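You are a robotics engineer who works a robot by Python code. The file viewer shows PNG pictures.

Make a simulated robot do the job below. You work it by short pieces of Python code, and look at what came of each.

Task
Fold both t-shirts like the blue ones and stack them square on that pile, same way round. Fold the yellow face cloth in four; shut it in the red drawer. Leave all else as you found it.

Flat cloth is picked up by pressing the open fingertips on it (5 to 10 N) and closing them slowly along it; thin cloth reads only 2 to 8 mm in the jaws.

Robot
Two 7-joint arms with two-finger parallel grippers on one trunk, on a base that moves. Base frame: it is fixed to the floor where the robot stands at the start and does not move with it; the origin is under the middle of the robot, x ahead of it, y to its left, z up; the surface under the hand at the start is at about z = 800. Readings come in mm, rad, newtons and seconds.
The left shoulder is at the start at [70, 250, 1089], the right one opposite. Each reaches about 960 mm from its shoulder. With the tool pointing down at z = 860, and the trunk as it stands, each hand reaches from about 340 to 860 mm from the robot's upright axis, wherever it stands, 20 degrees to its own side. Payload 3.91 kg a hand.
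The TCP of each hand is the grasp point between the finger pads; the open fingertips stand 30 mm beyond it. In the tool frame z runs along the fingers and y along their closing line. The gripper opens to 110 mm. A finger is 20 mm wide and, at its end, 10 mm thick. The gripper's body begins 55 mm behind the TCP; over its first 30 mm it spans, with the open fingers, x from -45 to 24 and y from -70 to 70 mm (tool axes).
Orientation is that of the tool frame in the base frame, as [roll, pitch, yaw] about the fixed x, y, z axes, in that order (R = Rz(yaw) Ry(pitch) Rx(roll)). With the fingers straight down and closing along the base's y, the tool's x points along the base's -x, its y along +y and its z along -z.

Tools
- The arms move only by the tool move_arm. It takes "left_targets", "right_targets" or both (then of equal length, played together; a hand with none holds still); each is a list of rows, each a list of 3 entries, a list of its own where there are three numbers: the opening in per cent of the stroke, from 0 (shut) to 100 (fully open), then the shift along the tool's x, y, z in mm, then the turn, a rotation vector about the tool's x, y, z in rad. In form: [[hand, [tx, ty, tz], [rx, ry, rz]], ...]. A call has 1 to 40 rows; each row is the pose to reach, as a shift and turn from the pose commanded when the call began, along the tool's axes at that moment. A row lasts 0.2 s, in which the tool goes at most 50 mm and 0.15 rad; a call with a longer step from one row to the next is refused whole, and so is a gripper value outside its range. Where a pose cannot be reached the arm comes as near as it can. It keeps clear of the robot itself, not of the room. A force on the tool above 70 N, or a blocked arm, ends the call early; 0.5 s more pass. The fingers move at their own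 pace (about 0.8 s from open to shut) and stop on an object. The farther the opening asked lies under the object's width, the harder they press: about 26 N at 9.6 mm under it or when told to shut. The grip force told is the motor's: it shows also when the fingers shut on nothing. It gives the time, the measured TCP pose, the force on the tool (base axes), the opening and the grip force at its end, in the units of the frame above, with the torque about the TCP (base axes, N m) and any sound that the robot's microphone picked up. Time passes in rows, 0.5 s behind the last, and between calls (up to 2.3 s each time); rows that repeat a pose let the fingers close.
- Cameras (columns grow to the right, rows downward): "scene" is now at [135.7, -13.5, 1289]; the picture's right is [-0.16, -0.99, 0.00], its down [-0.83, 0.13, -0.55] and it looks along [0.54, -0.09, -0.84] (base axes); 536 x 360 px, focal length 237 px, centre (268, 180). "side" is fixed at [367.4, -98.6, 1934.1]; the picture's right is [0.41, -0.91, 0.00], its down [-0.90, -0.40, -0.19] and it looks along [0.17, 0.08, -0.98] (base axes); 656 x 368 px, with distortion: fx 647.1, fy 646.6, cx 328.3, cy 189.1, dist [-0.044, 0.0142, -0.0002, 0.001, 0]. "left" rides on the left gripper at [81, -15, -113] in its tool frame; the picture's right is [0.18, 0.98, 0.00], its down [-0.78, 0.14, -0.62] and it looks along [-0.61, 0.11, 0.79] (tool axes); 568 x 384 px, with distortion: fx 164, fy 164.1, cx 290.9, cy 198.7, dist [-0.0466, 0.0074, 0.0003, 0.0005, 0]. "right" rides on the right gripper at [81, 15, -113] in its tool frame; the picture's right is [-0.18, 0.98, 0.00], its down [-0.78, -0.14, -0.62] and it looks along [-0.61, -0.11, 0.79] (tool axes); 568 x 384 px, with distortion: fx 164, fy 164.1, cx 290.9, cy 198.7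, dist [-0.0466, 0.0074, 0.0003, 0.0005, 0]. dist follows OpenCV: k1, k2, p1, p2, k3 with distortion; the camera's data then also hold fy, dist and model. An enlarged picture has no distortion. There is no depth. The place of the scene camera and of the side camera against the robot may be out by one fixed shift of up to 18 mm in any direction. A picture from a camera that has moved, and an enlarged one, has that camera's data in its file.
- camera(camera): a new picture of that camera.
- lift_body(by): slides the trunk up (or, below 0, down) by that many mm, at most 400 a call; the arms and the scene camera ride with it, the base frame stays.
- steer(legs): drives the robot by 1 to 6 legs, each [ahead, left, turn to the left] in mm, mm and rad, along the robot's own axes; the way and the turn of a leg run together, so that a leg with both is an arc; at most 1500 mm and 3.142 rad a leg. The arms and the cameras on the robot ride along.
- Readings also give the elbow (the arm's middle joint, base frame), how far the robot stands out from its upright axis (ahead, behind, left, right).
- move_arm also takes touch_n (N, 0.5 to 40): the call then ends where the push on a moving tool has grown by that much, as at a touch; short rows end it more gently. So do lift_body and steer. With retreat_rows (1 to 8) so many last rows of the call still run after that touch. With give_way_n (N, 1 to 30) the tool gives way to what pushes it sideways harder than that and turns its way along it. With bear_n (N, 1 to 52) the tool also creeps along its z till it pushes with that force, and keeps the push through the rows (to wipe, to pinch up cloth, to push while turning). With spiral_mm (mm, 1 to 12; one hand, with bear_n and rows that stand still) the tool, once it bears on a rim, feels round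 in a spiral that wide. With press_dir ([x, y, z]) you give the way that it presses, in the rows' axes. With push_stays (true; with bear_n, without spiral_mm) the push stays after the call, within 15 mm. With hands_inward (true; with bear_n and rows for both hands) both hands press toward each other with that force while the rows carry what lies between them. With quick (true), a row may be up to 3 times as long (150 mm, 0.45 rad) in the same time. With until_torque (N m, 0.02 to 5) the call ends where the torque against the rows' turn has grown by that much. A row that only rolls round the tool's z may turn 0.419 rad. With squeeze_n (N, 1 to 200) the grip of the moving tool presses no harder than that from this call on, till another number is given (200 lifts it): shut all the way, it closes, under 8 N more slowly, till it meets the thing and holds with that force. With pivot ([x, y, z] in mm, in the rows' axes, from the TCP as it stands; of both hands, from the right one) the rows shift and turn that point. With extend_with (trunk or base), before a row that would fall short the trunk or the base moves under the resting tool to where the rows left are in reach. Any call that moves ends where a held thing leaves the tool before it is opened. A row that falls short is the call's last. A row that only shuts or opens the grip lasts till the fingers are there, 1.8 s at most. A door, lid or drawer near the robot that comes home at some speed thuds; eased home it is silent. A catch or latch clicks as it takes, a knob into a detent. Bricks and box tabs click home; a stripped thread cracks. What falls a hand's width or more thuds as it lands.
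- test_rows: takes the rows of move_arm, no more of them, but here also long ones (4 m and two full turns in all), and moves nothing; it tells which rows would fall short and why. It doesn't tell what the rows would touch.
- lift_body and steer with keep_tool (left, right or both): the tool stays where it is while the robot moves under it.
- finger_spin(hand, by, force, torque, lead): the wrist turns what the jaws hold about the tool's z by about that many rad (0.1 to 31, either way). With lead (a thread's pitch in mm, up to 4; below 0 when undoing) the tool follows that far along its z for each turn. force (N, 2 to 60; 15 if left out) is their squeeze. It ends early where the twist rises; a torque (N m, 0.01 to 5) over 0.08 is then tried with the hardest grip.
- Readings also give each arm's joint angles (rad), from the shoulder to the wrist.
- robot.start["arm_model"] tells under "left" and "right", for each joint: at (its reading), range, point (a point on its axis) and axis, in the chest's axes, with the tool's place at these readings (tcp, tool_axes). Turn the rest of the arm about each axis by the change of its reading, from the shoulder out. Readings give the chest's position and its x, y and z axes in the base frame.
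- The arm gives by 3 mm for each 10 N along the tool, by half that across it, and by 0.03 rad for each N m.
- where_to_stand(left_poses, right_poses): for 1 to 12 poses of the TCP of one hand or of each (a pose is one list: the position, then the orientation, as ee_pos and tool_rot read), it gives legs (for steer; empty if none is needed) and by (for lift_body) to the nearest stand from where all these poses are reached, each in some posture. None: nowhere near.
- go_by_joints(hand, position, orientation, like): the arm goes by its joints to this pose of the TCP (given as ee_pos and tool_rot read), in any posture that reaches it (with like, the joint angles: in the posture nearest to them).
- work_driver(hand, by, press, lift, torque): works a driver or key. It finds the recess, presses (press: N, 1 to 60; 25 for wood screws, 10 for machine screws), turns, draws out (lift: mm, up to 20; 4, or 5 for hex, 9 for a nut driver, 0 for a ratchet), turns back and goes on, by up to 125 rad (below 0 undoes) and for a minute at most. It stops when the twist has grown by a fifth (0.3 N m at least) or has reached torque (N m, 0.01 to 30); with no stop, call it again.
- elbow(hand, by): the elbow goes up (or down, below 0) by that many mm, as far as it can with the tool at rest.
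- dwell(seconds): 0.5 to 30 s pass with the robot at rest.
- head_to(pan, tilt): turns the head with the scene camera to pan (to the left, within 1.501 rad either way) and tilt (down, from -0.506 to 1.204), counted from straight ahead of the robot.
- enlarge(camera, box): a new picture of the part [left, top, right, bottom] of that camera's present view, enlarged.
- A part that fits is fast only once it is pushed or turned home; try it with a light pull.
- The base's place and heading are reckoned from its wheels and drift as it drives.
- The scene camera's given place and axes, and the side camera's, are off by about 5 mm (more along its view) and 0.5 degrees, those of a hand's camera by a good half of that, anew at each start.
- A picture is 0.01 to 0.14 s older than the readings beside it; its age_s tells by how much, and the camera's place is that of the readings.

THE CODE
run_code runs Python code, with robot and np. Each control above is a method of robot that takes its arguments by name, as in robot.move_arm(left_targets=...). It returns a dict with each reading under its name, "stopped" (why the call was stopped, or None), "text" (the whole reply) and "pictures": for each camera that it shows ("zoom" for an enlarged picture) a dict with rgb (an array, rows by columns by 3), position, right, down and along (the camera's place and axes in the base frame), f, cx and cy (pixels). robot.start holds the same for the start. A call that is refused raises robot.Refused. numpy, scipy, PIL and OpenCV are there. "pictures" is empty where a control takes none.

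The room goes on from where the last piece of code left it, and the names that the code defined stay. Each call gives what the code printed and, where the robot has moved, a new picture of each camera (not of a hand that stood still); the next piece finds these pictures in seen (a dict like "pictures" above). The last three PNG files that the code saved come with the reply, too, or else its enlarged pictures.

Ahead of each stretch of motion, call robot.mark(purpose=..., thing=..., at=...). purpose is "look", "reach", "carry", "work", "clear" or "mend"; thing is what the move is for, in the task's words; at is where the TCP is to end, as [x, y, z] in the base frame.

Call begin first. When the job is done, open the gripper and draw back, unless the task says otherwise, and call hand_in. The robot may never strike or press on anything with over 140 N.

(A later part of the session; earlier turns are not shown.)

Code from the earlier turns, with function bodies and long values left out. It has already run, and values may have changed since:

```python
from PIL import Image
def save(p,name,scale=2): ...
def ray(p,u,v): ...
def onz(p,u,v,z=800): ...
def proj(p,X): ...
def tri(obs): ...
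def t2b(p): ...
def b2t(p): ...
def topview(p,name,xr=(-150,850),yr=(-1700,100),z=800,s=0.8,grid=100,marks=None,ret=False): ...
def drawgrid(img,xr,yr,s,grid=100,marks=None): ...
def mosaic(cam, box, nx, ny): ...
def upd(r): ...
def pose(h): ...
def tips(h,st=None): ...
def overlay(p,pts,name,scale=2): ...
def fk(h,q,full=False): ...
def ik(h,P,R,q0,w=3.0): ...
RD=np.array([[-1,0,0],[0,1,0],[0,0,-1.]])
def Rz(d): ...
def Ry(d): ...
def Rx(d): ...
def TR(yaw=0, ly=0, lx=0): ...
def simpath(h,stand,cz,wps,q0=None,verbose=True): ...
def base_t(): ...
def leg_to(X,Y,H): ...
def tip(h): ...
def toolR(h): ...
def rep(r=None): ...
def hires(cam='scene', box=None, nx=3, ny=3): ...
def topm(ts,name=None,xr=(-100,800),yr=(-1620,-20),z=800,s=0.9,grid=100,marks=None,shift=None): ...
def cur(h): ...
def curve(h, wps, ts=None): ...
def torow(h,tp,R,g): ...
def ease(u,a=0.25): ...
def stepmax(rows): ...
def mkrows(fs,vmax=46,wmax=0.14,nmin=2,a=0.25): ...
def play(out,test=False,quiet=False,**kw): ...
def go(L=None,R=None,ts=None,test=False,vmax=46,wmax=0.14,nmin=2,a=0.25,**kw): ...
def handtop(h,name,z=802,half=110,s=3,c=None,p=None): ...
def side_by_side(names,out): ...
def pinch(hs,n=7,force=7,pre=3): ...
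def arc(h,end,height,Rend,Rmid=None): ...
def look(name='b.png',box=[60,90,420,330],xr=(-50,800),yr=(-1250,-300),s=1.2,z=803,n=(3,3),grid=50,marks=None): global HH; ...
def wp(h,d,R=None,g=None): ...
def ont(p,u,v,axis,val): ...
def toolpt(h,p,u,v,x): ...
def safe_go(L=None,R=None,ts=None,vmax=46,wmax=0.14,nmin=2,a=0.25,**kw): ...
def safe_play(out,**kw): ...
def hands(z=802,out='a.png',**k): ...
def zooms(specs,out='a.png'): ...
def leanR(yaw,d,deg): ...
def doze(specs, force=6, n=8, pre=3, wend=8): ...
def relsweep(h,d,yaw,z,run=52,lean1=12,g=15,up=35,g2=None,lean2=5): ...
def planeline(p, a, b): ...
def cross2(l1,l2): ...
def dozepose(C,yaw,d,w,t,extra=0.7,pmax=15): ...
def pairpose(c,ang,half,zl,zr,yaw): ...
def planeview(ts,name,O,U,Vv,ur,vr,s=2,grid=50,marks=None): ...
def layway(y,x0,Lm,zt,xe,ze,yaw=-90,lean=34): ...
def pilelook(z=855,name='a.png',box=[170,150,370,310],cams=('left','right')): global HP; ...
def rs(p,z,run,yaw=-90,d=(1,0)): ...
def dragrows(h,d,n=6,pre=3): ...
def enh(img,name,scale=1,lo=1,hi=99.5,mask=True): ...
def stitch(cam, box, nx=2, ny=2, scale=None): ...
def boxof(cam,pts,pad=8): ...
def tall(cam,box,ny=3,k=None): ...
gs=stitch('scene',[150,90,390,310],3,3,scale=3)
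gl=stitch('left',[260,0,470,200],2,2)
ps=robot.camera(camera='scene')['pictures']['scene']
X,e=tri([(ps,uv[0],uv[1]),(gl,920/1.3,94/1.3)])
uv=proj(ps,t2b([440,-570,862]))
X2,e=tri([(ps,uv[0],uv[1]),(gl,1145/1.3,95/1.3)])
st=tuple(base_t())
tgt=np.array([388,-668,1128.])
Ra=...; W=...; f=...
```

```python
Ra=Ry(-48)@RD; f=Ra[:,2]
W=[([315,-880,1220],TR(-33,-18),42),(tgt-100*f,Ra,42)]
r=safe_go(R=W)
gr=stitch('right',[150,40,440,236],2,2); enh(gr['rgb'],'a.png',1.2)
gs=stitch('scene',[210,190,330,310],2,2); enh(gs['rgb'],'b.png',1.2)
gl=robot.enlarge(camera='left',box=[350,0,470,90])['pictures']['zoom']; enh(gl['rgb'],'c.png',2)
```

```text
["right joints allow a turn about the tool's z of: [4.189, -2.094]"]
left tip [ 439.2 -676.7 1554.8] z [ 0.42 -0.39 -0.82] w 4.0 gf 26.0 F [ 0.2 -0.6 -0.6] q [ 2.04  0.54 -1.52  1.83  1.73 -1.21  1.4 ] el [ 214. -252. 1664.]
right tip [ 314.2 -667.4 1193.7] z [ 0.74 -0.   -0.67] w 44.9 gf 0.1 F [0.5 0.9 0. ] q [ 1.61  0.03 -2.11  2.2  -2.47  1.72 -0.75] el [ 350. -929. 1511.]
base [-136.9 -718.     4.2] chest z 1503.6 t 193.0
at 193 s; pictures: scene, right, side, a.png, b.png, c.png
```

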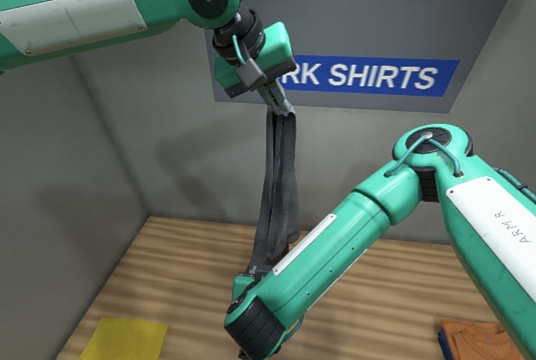

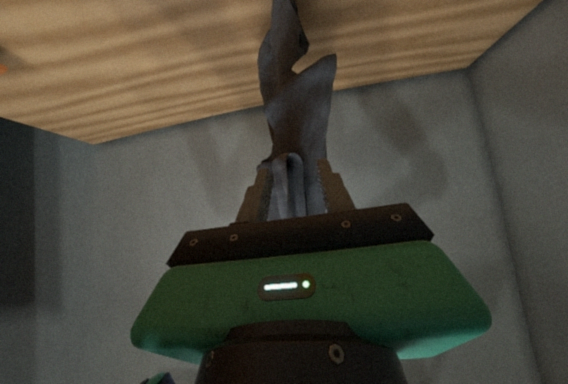

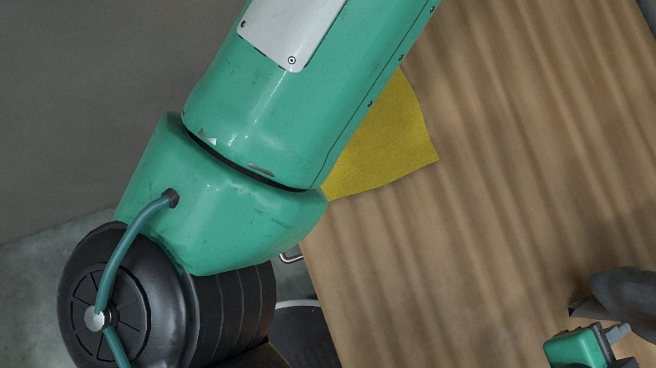

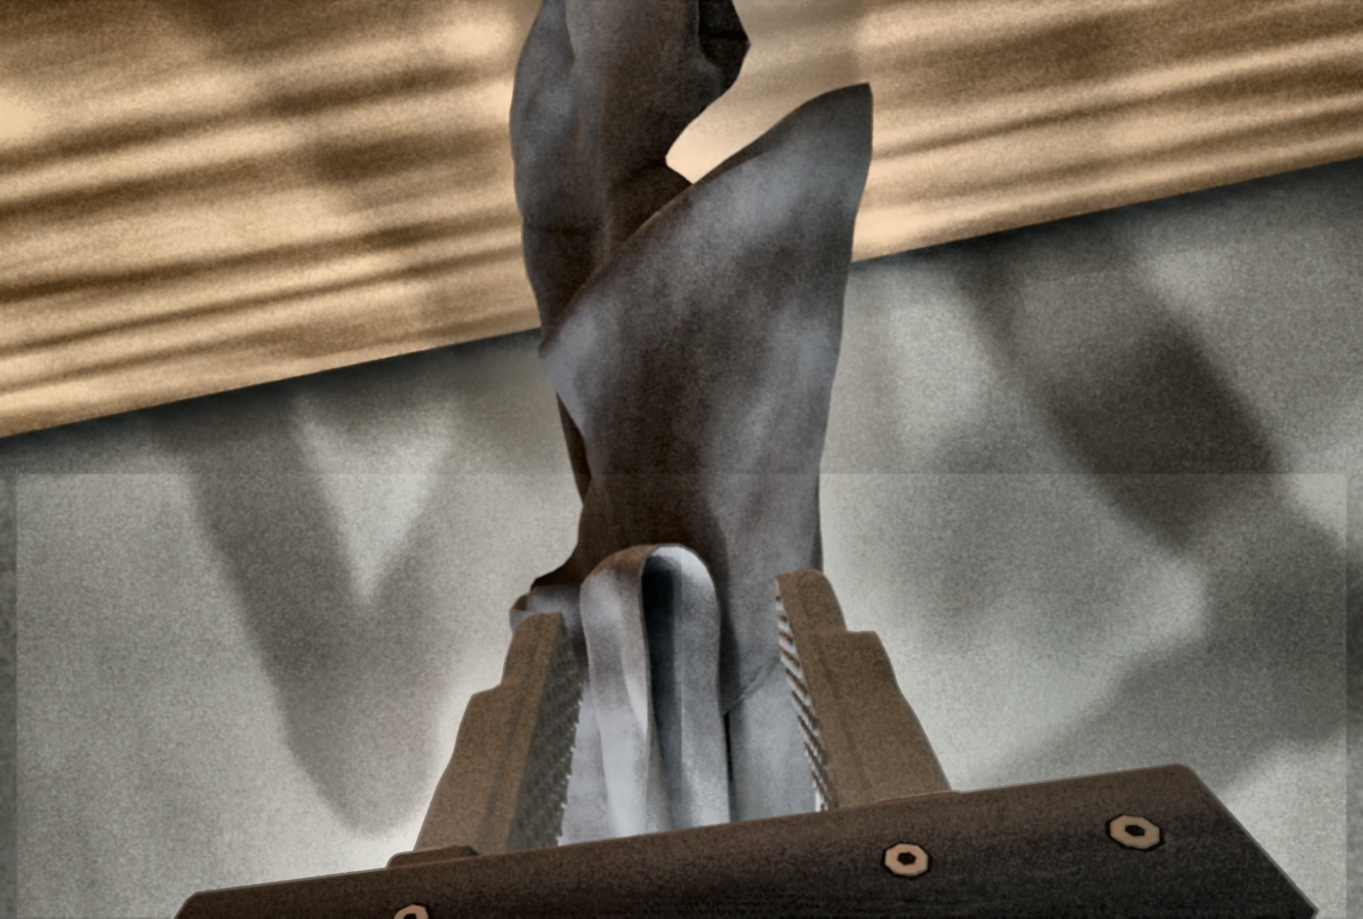

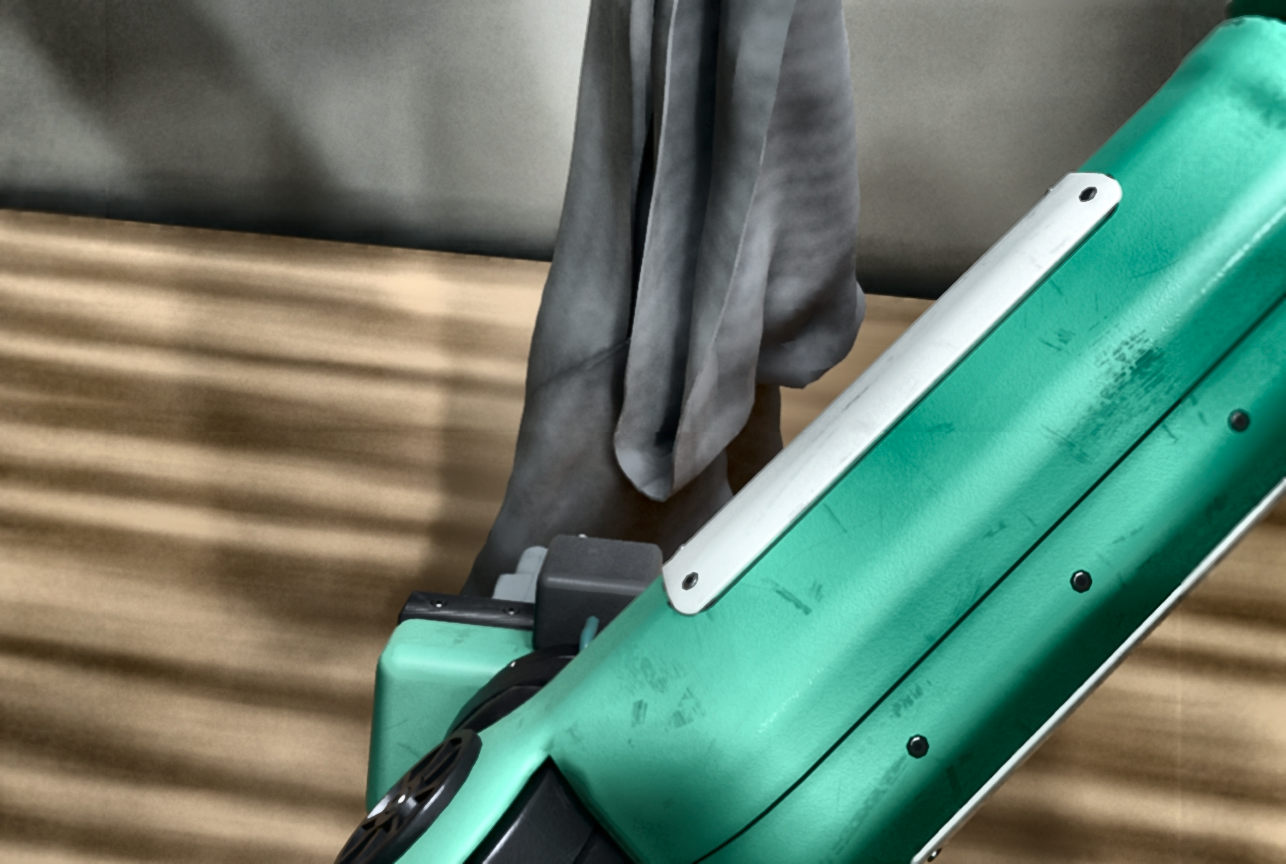

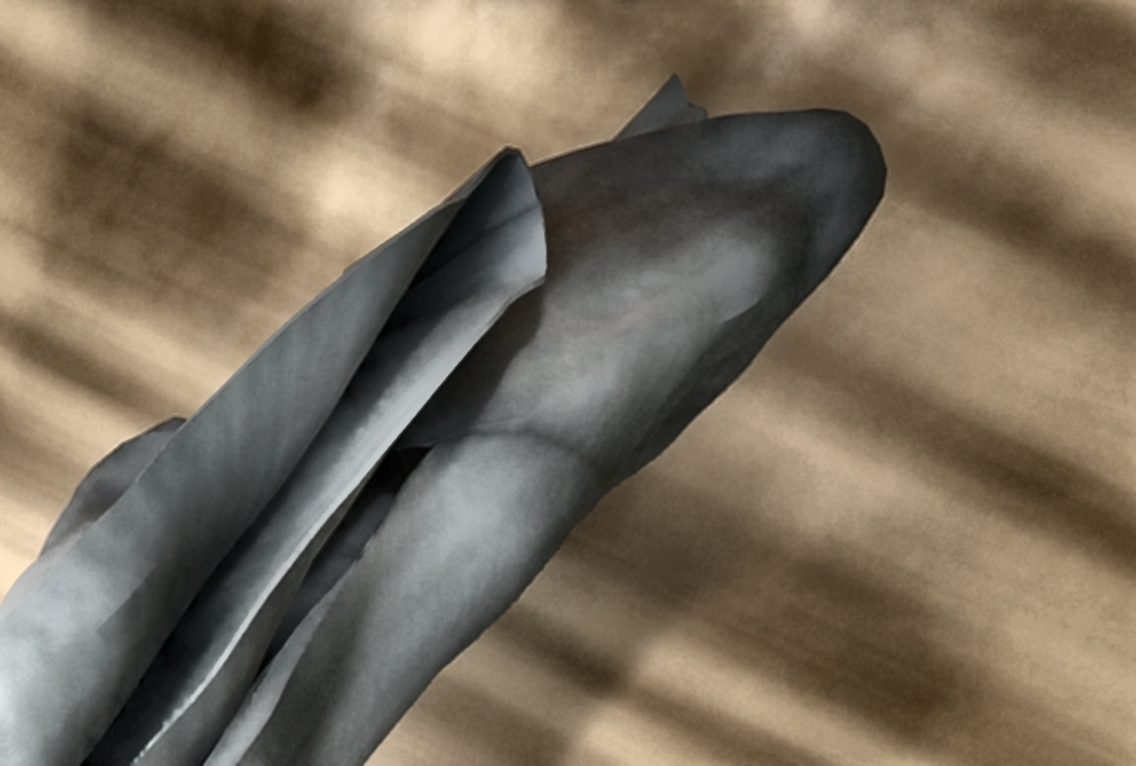

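```python
for obs in ([(gr,665/1.2,546/1.2),(gl,522/2,160/2)],[(gr,665/1.2,546/1.2),(gs,660/1.2,498/1.2)],[(gr,665/1.2,546/1.2),(gl,522/2,160/2),(gs,660/1.2,498/1.2)]):
    X,e=tri(obs); print(b2t(X).round(1),np.round(e,1))
X,e=tri([(gr,716/1.2,600/1.2),(gl,545/2,280/2)]); print('left rim',b2t(X).round(1),np.round(e,1))
X,e=tri([(gr,583/1.2,590/1.2),(gs,750/1.2,410/1.2)]); print('right side',b2t(X).round(1),np.round(e,1))
X,e=tri([(gr,868/1.2,85/1.2),(gl,870/2,135/2)]); print('sleeve',b2t(X).round(1),np.round(e,1))
X,e=tri([(gr,725/1.2,712/1.2),(gs,628/1.2,340/1.2),(gl,400/2,447/2)]); print('armhole',b2t(X).round(1),np.round(e,1))
```

```text
[ 375.9 -668.7 1149.4] [0.5 0.5]
[ 367.4 -669.  1152.4] [0.4 0.4]
[ 373.6 -668.8 1148.6] [1.5 2.5 3.4]
left rim [ 388.2 -652.4 1165.6] [3.5 3.5]
right side [ 412.2 -702.1 1147.6] [1.9 1.9]
sleeve [ 367.9 -590.2 1021.4] [1.9 1.9]
armhole [ 410.6 -656.6 1198. ] [2.7 6.9 5.1]
at 193 s; pictures: none, as the robot has not moved
```

```python
T=np.array([391,-666.5,1151.])
safe_go(R=[(T-45*f,Ra,42),(T,Ra,42)],nmin=7,quiet=True)
zooms([('right',[220,110,370,222]),('left',[350,0,470,90])],'b.png')
r=play({'right':[[0,[0,0,0],[0,0,0]]]})
r=safe_go(R=[([330,-720,1215],Ry(-40)@RD,0)],nmin=6)
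gl=robot.enlarge(camera='left',box=[280,0,500,170])['pictures']['zoom']; enh(gl['rgb'],'c.png',2)
gr=robot.enlarge(camera='right',box=[150,40,440,236])['pictures']['zoom']; enh(gr['rgb'],'a.png',2)
```

```text
["right joints allow a turn about the tool's z of: [4.189, -2.618]"]
left tip [ 439.3 -676.9 1554.8] z [ 0.42 -0.39 -0.82] w 4.0 gf 26.2 F [ 0.2 -0.4 -0.7] q [ 2.04  0.54 -1.52  1.83  1.73 -1.21  1.4 ] el [ 214. -252. 1665.]
right tip [ 391.  -666.9 1151.7] z [ 0.75 -0.   -0.67] w 3.8 gf 4.4 F [ 0.6  0.8 -0.1] q [ 1.59  0.08 -2.19  2.   -2.56  1.52 -0.85] el [ 351. -950. 1501.]
base [-136.9 -718.     4.2] chest z 1503.6 t 200.6
["right joints allow a turn about the tool's z of: [4.538, -2.618]"]
left tip [ 439.3 -677.3 1554.8] z [ 0.42 -0.39 -0.82] w 4.0 gf 25.7 F [ 0.8 -0.5 -0.7] q [ 2.04  0.54 -1.52  1.83  1.73 -1.21  1.4 ] el [ 214. -252. 1664.]
right tip [ 329.9 -721.  1214.6] z [ 0.64 -0.   -0.77] w 3.8 gf 4.1 F [ 0.3  0.5 -0.1] q [ 1.71  0.24 -2.09  2.29 -2.37  1.55 -0.86] el [  345. -1010.  1550.]
base [-136.9 -718.     4.2] chest z 1503.6 t 202.2
at 203 s; pictures: scene, right, side, b.png, c.png, a.png
```

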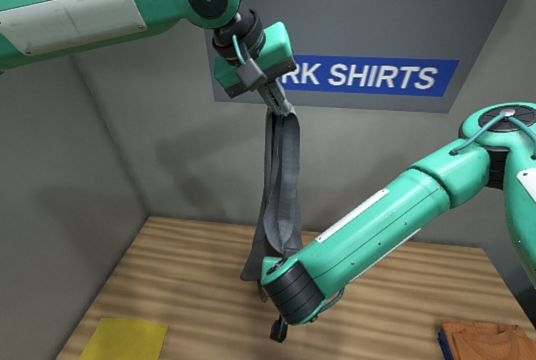

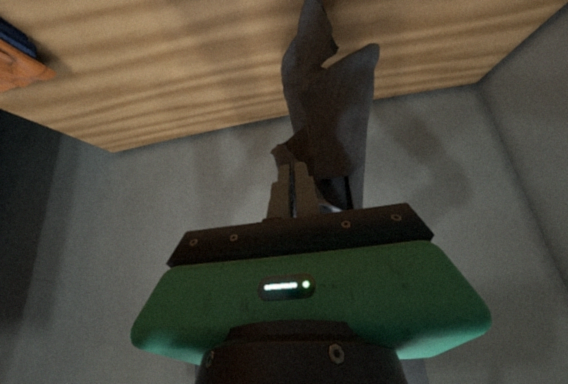

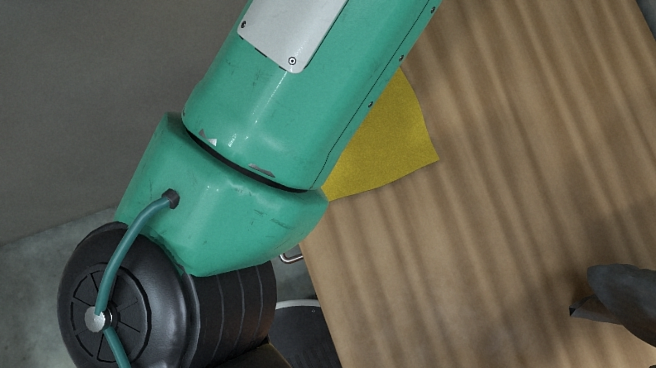

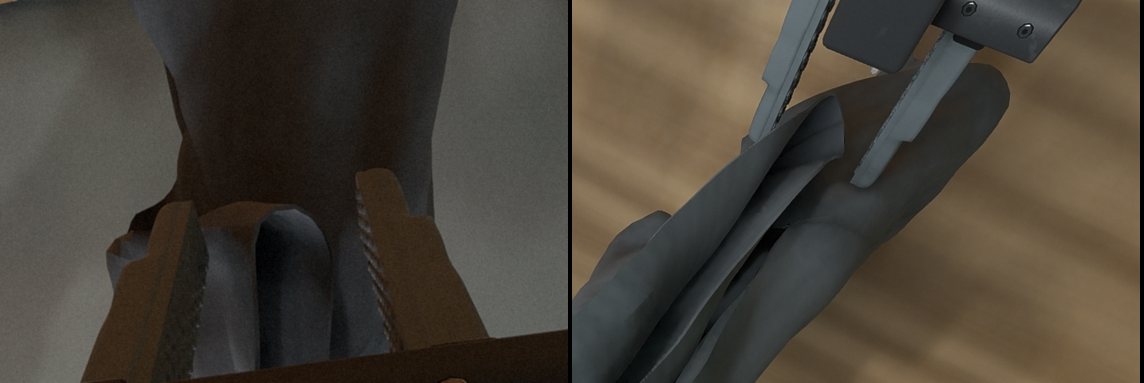

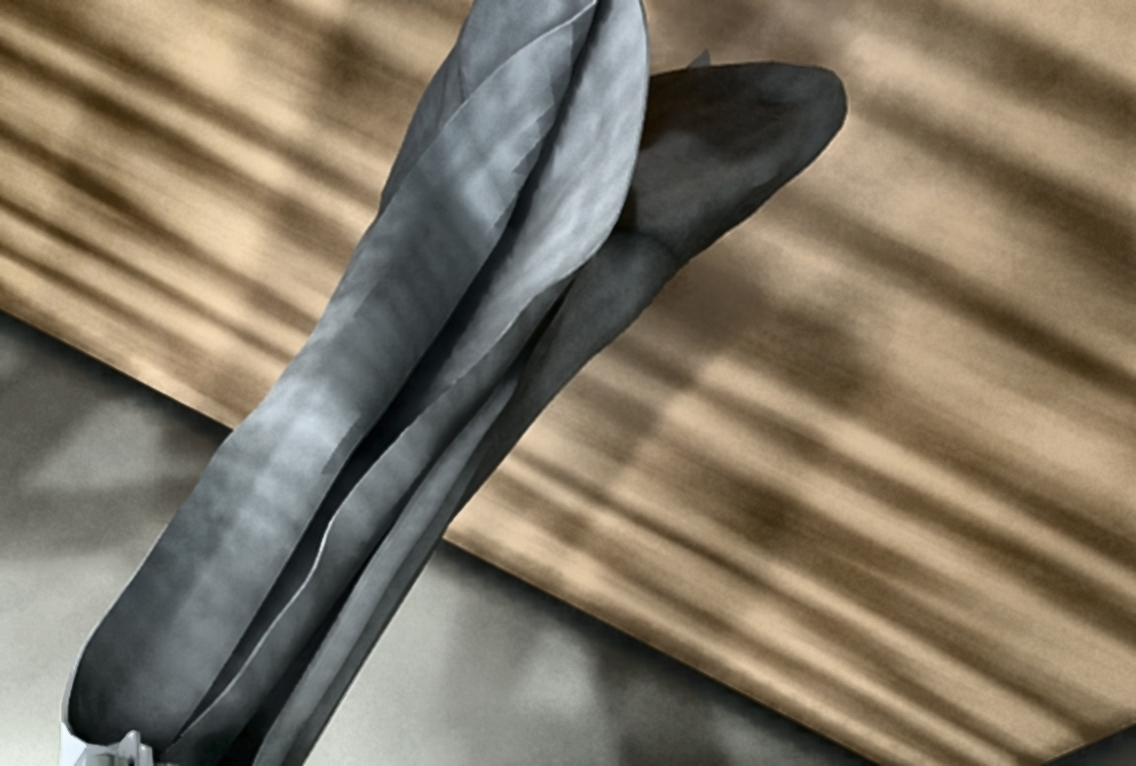

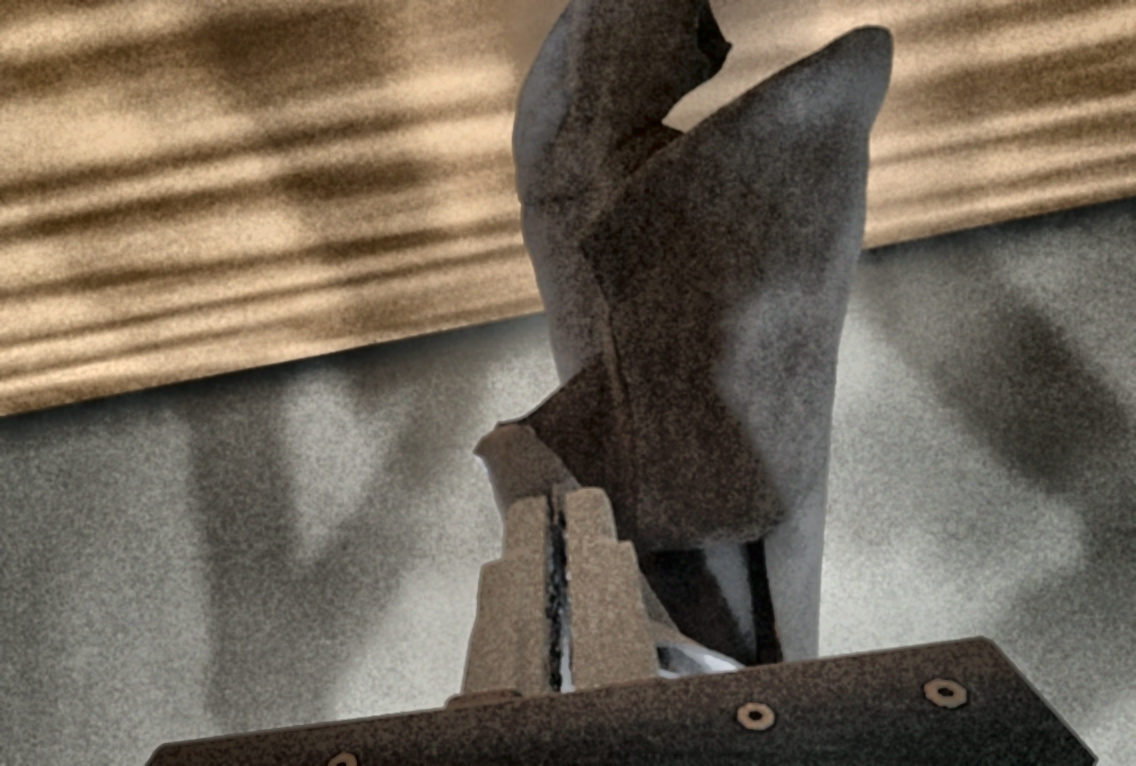

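```python
def hempair(c,al,span,z,leanL=35,leanR_=0,tilt=0):
    u=np.array([np.cos(np.radians(al)),np.sin(np.radians(al))]); c=np.array(c,float)
    return (np.r_[c+span/2*u,z],leanR(al,u,leanL),0),(np.r_[c-span/2*u,z],leanR(al,-u,leanR_),0)
robot.mark(purpose="work", thing="grey t-shirt, spread by the hem", at=t2b([460,-540,1590]).tolist())
a_,b_=hempair((360,-720),60,395,1570,35,15)
L=[([450,-610,1565],leanR(30,(0,1),35),0),a_]; R_=[([265,-840,1370],Rz(30)@Ry(-25)@RD,0),b_]
st=tuple(base_t())
simpath('left',st,1503,[(w[0],w[1]) for w in L]); simpath('right',st,1503,[(w[0],w[1]) for w in R_])
r=safe_go(L=L,R=R_,ts=[0.5,1],nmin=14)
gs=stitch('scene',[90,70,470,340],2,2); enh(gs['rgb'],'a.png',1.2)
```

```text
left [ 450 -610 1565] err 0.0 [ 1.89  0.61 -1.42  1.5   2.2  -1.43  1.45] elbow [ 215. -228. 1615.]
left [ 459. -549. 1570.] err 0.0 [ 1.93  0.54 -1.54  1.19  2.41 -1.77  1.83] elbow [ 226. -252. 1631.]
right [ 265 -840 1370] err 19.9 [ 2.02  0.91 -1.76  2.49 -1.6   1.28 -1.99] elbow [  206. -1247.  1615.]
right [ 261. -891. 1570.] err 0.0 [ 2.2   1.01 -1.4   2.16 -0.95  1.68 -2.82] elbow [  156. -1275.  1642.]
Traceback (most recent call last):
  File "code71", line 10, in <module>
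    r=safe_go(L=L,R=R_,ts=[0.5,1],nmin=14)
  File "code26", line 5, in safe_go
    return safe_play(out,**kw)
  File "code26", line 9, in safe_play
    raise RuntimeError(t)
RuntimeError: right hand would fall short: row 4, 5, 6, 7, 8, 9, 10, 11, 12, 13, 14 (row 4: joint 4 at its end (1 is at the shoulder); short by 7.0 mm and 0.017 rad; another posture of the arm reaches the last pose; with extend_with the robot looks for a place from which the rows are in reach)
at 204 s; pictures: scene, side
```

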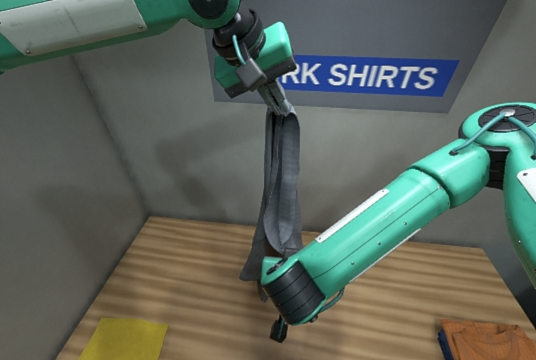

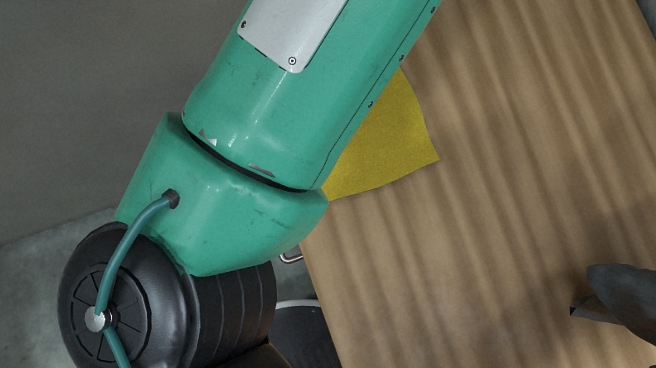

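```python
a_,b_=hempair((385,-730),58,395,1570,30,10)
L=[([465,-620,1565],leanR(30,(0,1),33),0),a_]; R_=[([320,-850,1375],Rz(25)@Ry(-15)@RD,0),b_]
simpath('left',st,1503,[(w[0],w[1]) for w in L]); simpath('right',st,1503,[(w[0],w[1]) for w in R_])
fl=curve('left',L,[0.5,1]); fr=curve('right',R_,[0.5,1]); print([round(np.linalg.norm(fl(s)[0]-fr(s)[0])) for s in np.linspace(0,1,9)])
r=safe_go(L=L,R=R_,ts=[0.5,1],nmin=14)
gs=stitch('scene',[90,70,470,340],2,2); enh(gs['rgb'],'a.png',1.2)
```

```text
left [ 465 -620 1565] err 0.0 [ 1.9   0.55 -1.43  1.43  2.18 -1.46  1.44] elbow [ 227. -247. 1621.]
left [ 490. -563. 1570.] err 0.0 [ 1.94  0.42 -1.55  1.05  2.33 -1.83  1.76] elbow [ 246. -292. 1640.]
right [ 320 -850 1375] err 0.0 [ 1.91  0.89 -1.67  2.33 -1.53  1.42 -2.06] elbow [  221. -1242.  1591.]
right [ 280. -897. 1570.] err 0.0 [ 2.11  0.95 -1.34  2.09 -0.99  1.8  -2.79] elbow [  182. -1259.  1636.]
[360, 342, 333, 330, 332, 338, 352, 372, 395]
["left joints allow a turn about the tool's z of: [4.887, -1.396]", "right joints allow a turn about the tool's z of: [6.109, -0.175]"]
left tip [ 489.7 -564.2 1571.3] z [-0.26 -0.42 -0.87] w 4.0 gf 25.6 F [-0.4 -0.9  0.3] q [ 1.98  0.44 -1.58  1.09  2.36 -1.81  1.77] el [ 242. -285. 1648.]
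right tip [ 280.2 -898.  1569.2] z [ 0.09  0.15 -0.98] w 3.4 gf 3.2 F [ 0.1  0.6 -0.9] q [ 2.41  0.96 -1.67  2.11 -0.9   1.65 -2.88] el [  137. -1267.  1683.]
base [-136.9 -718.     4.2] chest z 1502.1 t 207.6
at 209 s; pictures: scene, right, left, side, a.png
```

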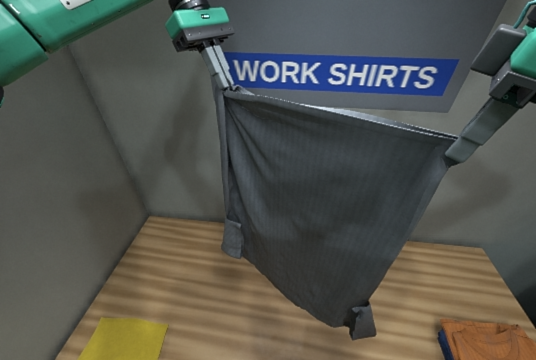

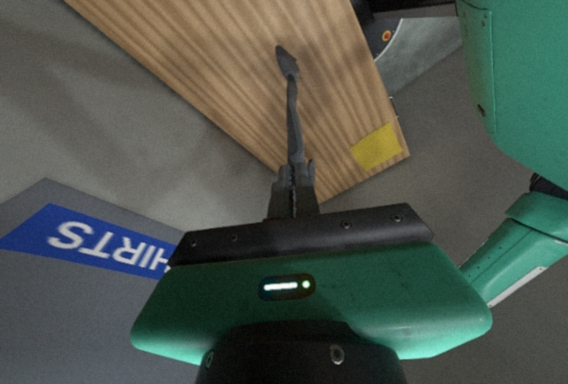

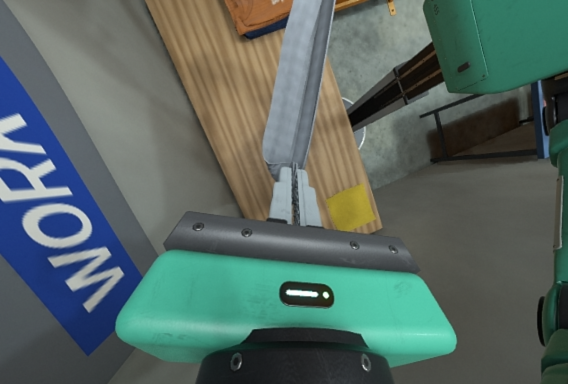

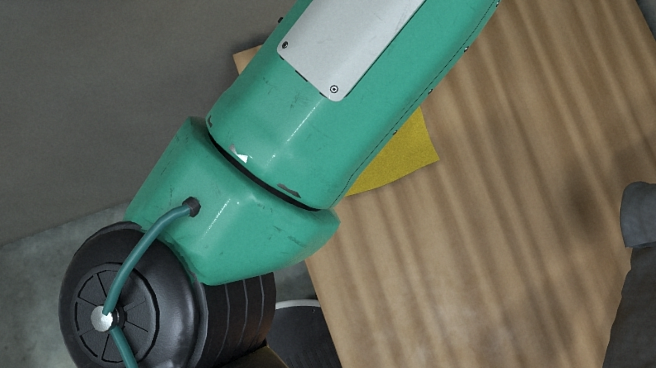

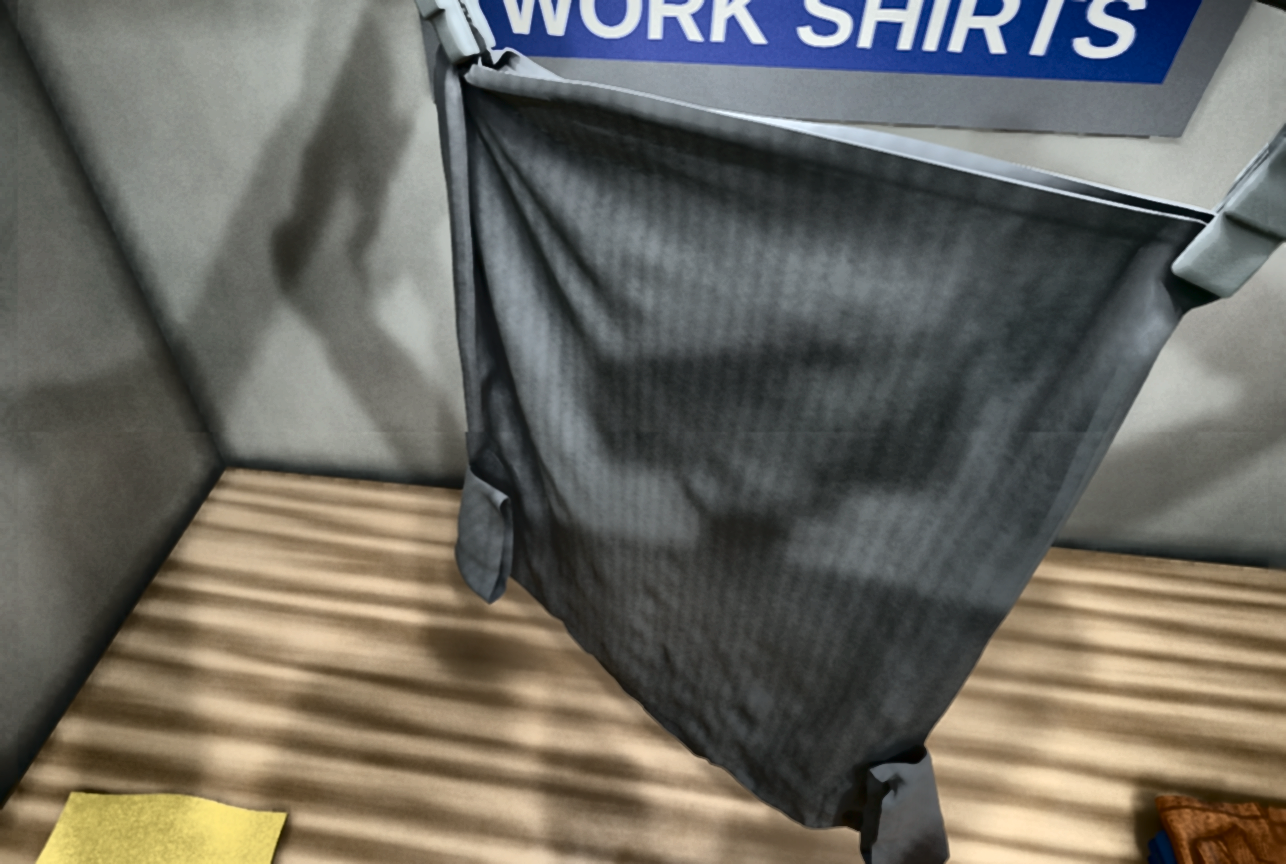

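```python
a_,b_=tip('left'),tip('right'); U=(a_-b_)*[1,1,0]; U/=np.linalg.norm(U); O=(a_+b_)/2*[1,1,0]
ts=mosaic('scene',[200,70,480,360],3,4)
planeview(ts,'/tmp/w/v.png',O,U,[0,0,1],(-350,350),(780,1620),s=1.3,marks=[(a_[2],(a_-O)@U),(b_[2],(b_-O)@U)])
enh(np.array(Image.open('/tmp/w/v.png')),'a.png')
enh(robot.enlarge(camera='scene',box=[210,210,390,350])['pictures']['zoom']['rgb'],'b.png',2.2)
enh(robot.enlarge(camera='right',box=[230,30,350,180])['pictures']['zoom']['rgb'],'c.png',2.2);
```

```text
at 215 s; pictures: a.png, b.png, c.png
```

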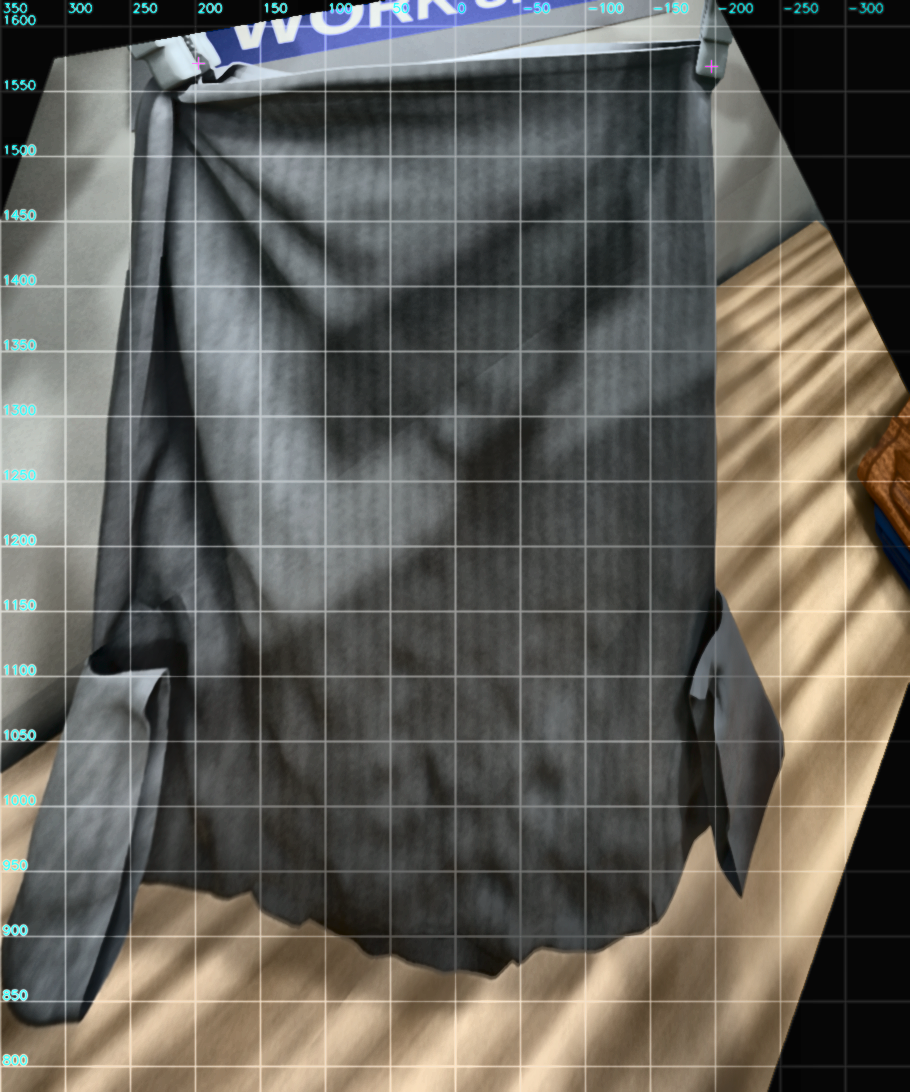

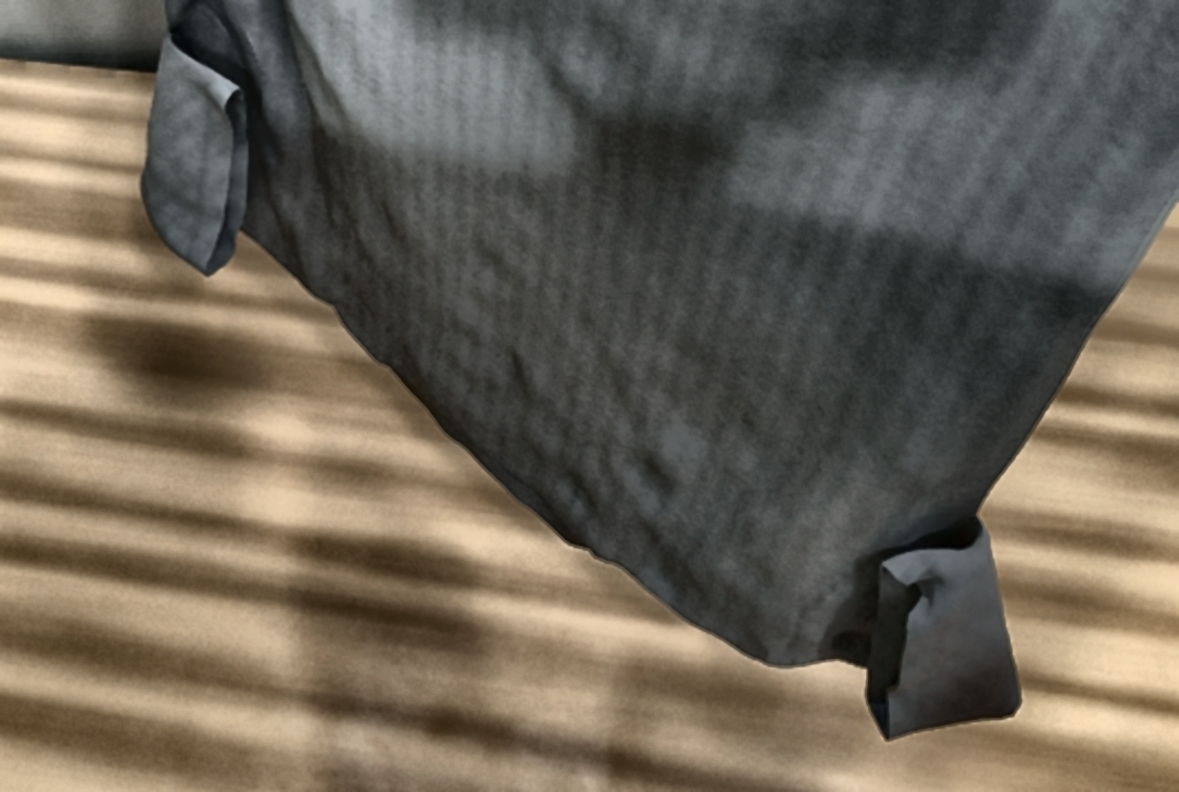

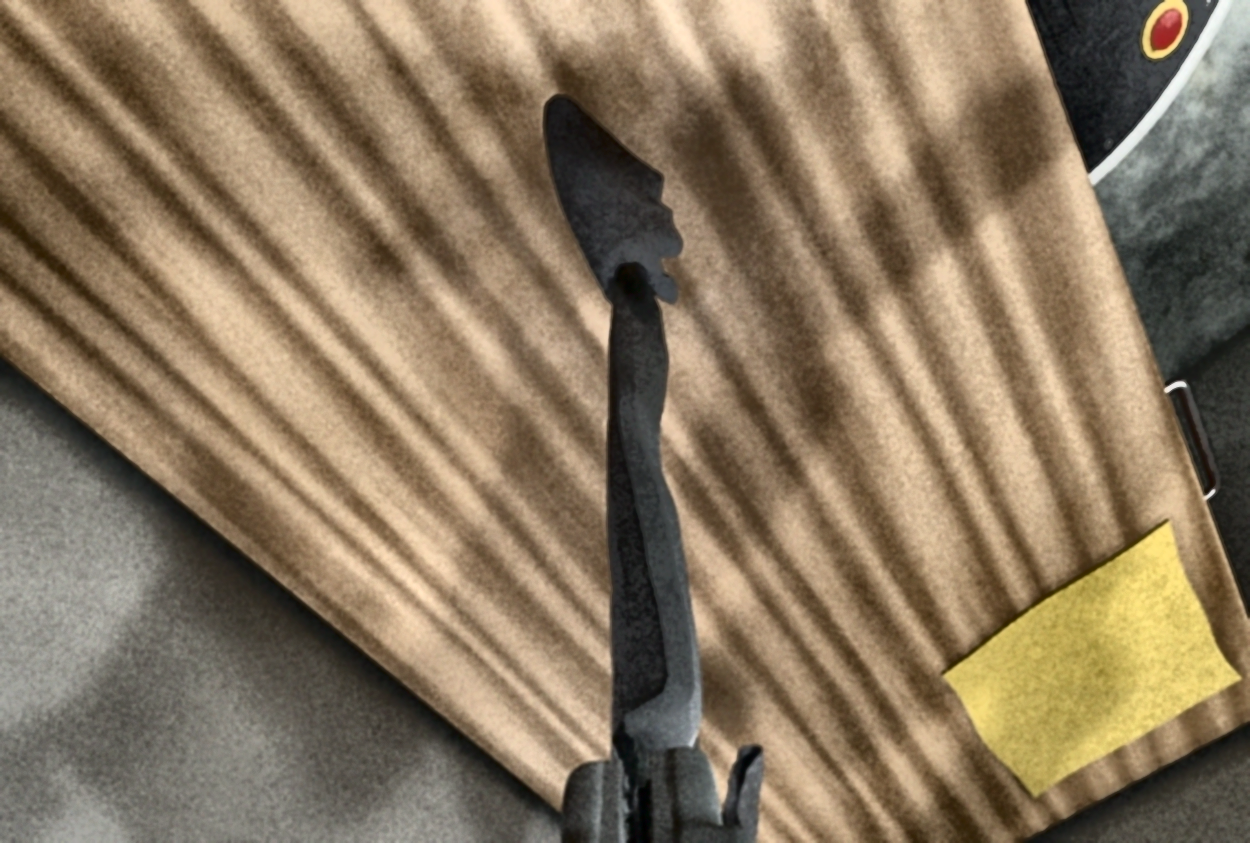

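```python
def asfrom(stand,w,dz=0):
    # pose w (table frame) for the robot at 'stand' -> same pose relative to the robot where it stands now
    b=base_t(); Rr=Rz(b[2]-stand[2]); p=Rr@(np.array(w[0],float)-[stand[0],stand[1],0])+[b[0],b[1],dz]
    return (p,Rr@w[1],w[2])
def longtest(L=None,R=None):
    a={}
    for h,W in(('left',L),('right',R)):
        if W: a[h+'_targets']=[torow(h,*w) for w in W]
    return robot.test_rows(**a)['text']
def lp(Y,z,xr=115,span=400,ll=10,lr=0,side=0): return (np.array([xr+span,Y,z]),TR(0,ll,side),0),(np.array([xr,Y,z]),TR(0,lr,side),0)
for stand in[(-200,-400,-30),(-170,-400,-35),(-230,-420,-20),(-150,-380,-40)]:
    for Ys in[(-400,-450,-500,-550,-600,-650,-700,-750)]:
        res=[]
        for Y in Ys:
            z=1510+(Y+430)*0.85
            a_,b_=lp(Y,z,lr=8,ll=5)
            t=longtest([asfrom(stand,a_)],[asfrom(stand,b_)])
            res.append('ok' if 'every' in t else t[:5]+':'+t[t.find('(row')+8:t.find('(row')+32])
        print(stand,res)
```

```text
(-200, -400, -30) ['ok', 'ok', 'ok', 'ok', 'ok', 'ok', 'ok', 'ok']
(-170, -400, -35) ['ok', 'ok', 'ok', 'ok', 'ok', 'ok', 'ok', 'ok']
(-230, -420, -20) ['ok', 'ok', 'ok', 'ok', 'ok', 'ok', 'left :the arm is stretched; sh', 'left :joint 4 at its end (1 is']
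(-150, -380, -40) ['ok', 'ok', 'ok', 'ok', 'ok', 'ok', 'ok', 'ok']
at 215 s; pictures: scene, side
```

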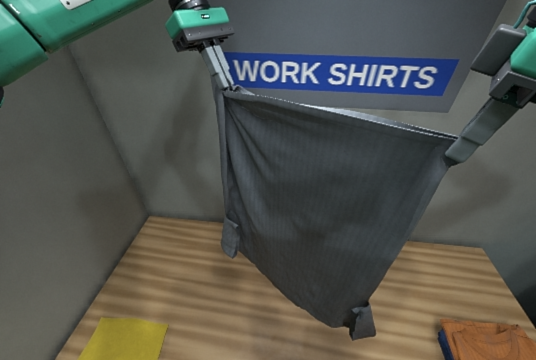

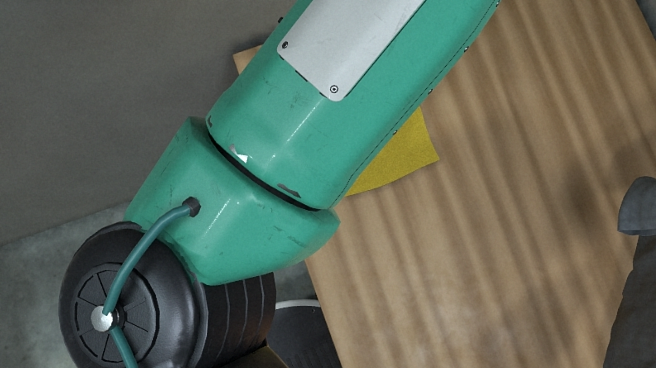

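```python
def short(t): return 'ok' if 'every' in t else t[:5]+':'+t[t.find('(row')+8:t.find('(row')+42]
for X,Hd in[(-170,-30),(-150,-35),(-130,-30),(-130,-40)]:
    stand=(X,-500,Hd)
    print(stand,'start',[(d,short(longtest(*[[asfrom(stand,w)] for w in lp(-500+d,1520,lr=10,ll=5)]))) for d in(40,80,120,160)])
    print(stand,'end  ',[(d,short(longtest(*[[asfrom(stand,w,dz=215)] for w in lp(-500+d,820,lr=0,ll=0,side=20)]))) for d in(-250,-300,-350,-400)])
    print(stand,'mid  ',[(d,short(longtest(*[[asfrom(stand,w)] for w in lp(-500+d,1200,lr=0,ll=0,side=0)]))) for d in(-300,-350,-400,-450)])
```

```text
(-170, -500, -30) start [(40, 'ok'), (80, 'ok'), (120, "right:the arm would meet the robot's bod"), (160, "right:the arm would meet the robot's bod")]
(-170, -500, -30) end   [(-250, 'ok'), (-300, 'left :the arm is stretched; short by 36.'), (-350, 'left :joint 4 at its end (1 is at the sh'), (-400, 'left :joint 4 at its end (1 is at the sh')]
(-170, -500, -30) mid   [(-300, 'ok'), (-350, 'ok'), (-400, 'ok'), (-450, 'left :the arm is stretched; short by 75.')]
(-150, -500, -35) start [(40, 'ok'), (80, "right:the arm would meet the robot's bod"), (120, "right:the arm would meet the robot's bod"), (160, "right:the arm would meet the robot's bod")]
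(-150, -500, -35) end   [(-250, 'ok'), (-300, 'ok'), (-350, 'left :the arm is stretched; short by 39.'), (-400, 'left :the arm is stretched; short by 112')]
(-150, -500, -35) mid   [(-300, 'ok'), (-350, 'ok'), (-400, 'ok'), (-450, 'ok')]
(-130, -500, -30) start [(40, 'ok'), (80, 'ok'), (120, "right:the arm would meet the robot's bod"), (160, "right:the arm would meet the robot's bod")]
(-130, -500, -30) end   [(-250, 'ok'), (-300, 'ok'), (-350, 'left :the arm is stretched; short by 58.'), (-400, 'left :the arm is stretched; short by 128')]
(-130, -500, -30) mid   [(-300, 'ok'), (-350, 'ok'), (-400, 'ok'), (-450, 'left :the arm is stretched; short by 25.')]
(-130, -500, -40) start [(40, 'ok'), (80, 'right:the arm would meet the other arm; '), (120, 'right:the arm would meet the other arm; '), (160, 'left :joint 1, 6 at its end (1 is at the')]
(-130, -500, -40) end   [(-250, 'ok'), (-300, 'ok'), (-350, 'ok'), (-400, 'left :the arm is stretched; short by 51.')]
(-130, -500, -40) mid   [(-300, 'ok'), (-350, 'ok'), (-400, 'ok'), (-450, 'ok')]
at 215 s; pictures: scene, side
```

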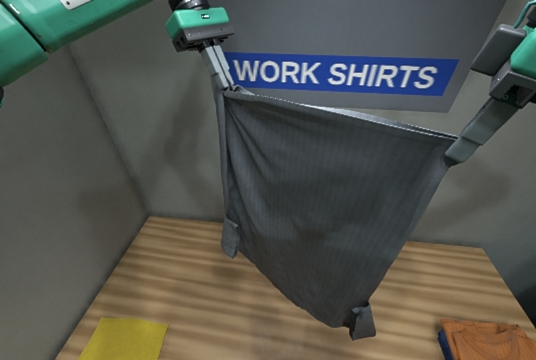

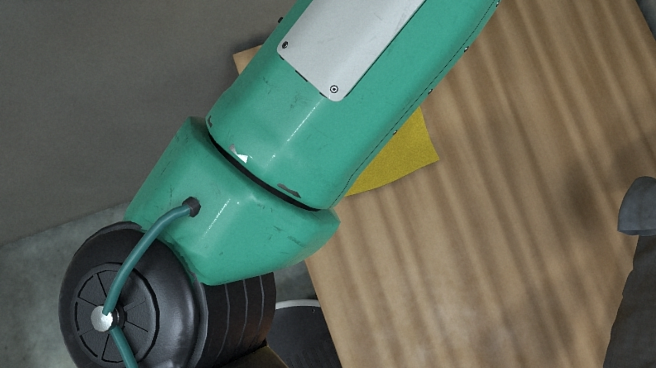

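```python
S1=(-180,-490,-30)
a_,b_=lp(-430,1560,lr=10,ll=8)
mid=hempair((350,-690),45,396,1566,20,3)
ql=simpath('left',S1,1502,[(a_[0],a_[1])]+[(w[0],w[1]) for w in[lp(-440,1500,ll=8)[0],lp(-600,1380,ll=8)[0],lp(-850,1140,ll=5)[0]]])
qr=simpath('right',S1,1502,[(b_[0],b_[1])]+[(w[0],w[1]) for w in[lp(-440,1500)[1],lp(-600,1380)[1],lp(-850,1140)[1]]])
print(asfrom(S1,a_)[0],asfrom(S1,b_)[0])
go(L=[asfrom(S1,a_)],R=[asfrom(S1,b_)],test=True)
```

```text
left [ 515 -430 1560] err 0.0 [ 2.18  0.91 -1.78  1.37  2.01 -1.99  1.04] elbow [ 341. -150. 1648.]
left [ 515 -440 1500] err 0.0 [ 2.1   0.95 -1.81  1.47  1.98 -1.88  1.07] elbow [ 346. -142. 1625.]
left [ 515 -600 1380] err 0.0 [ 1.87  0.66 -1.82  1.36  1.95 -1.61  1.19] elbow [ 390. -264. 1596.]
left [ 515 -850 1140] err 2.0 [ 1.39 -0.22 -1.88  0.11  1.89 -1.42  0.84] elbow [ 278. -587. 1428.]
right [ 115 -430 1560] err 0.0 [ 2.58 -0.21 -1.62  1.56 -0.4   1.46 -2.05] elbow [ -19. -754. 1831.]
right [ 115 -440 1500] err 0.0 [ 2.63 -0.18 -1.67  1.77 -0.53  1.19 -1.98] elbow [ -35. -756. 1842.]
right [ 115 -600 1380] err 0.0 [ 2.5   0.04 -1.99  2.16 -0.79  0.9  -2.04] elbow [ -33. -859. 1819.]
right [ 115 -850 1140] err 0.0 [ 2.    0.43 -2.55  2.14 -1.63  0.71 -2.12] elbow [  -28. -1045.  1641.]
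[ 403.79354819 -277.26639998 1560.        ] [  73.1418083  -502.36510479 1560.        ]
every row is in reach
at 215 s; pictures: scene, side
```

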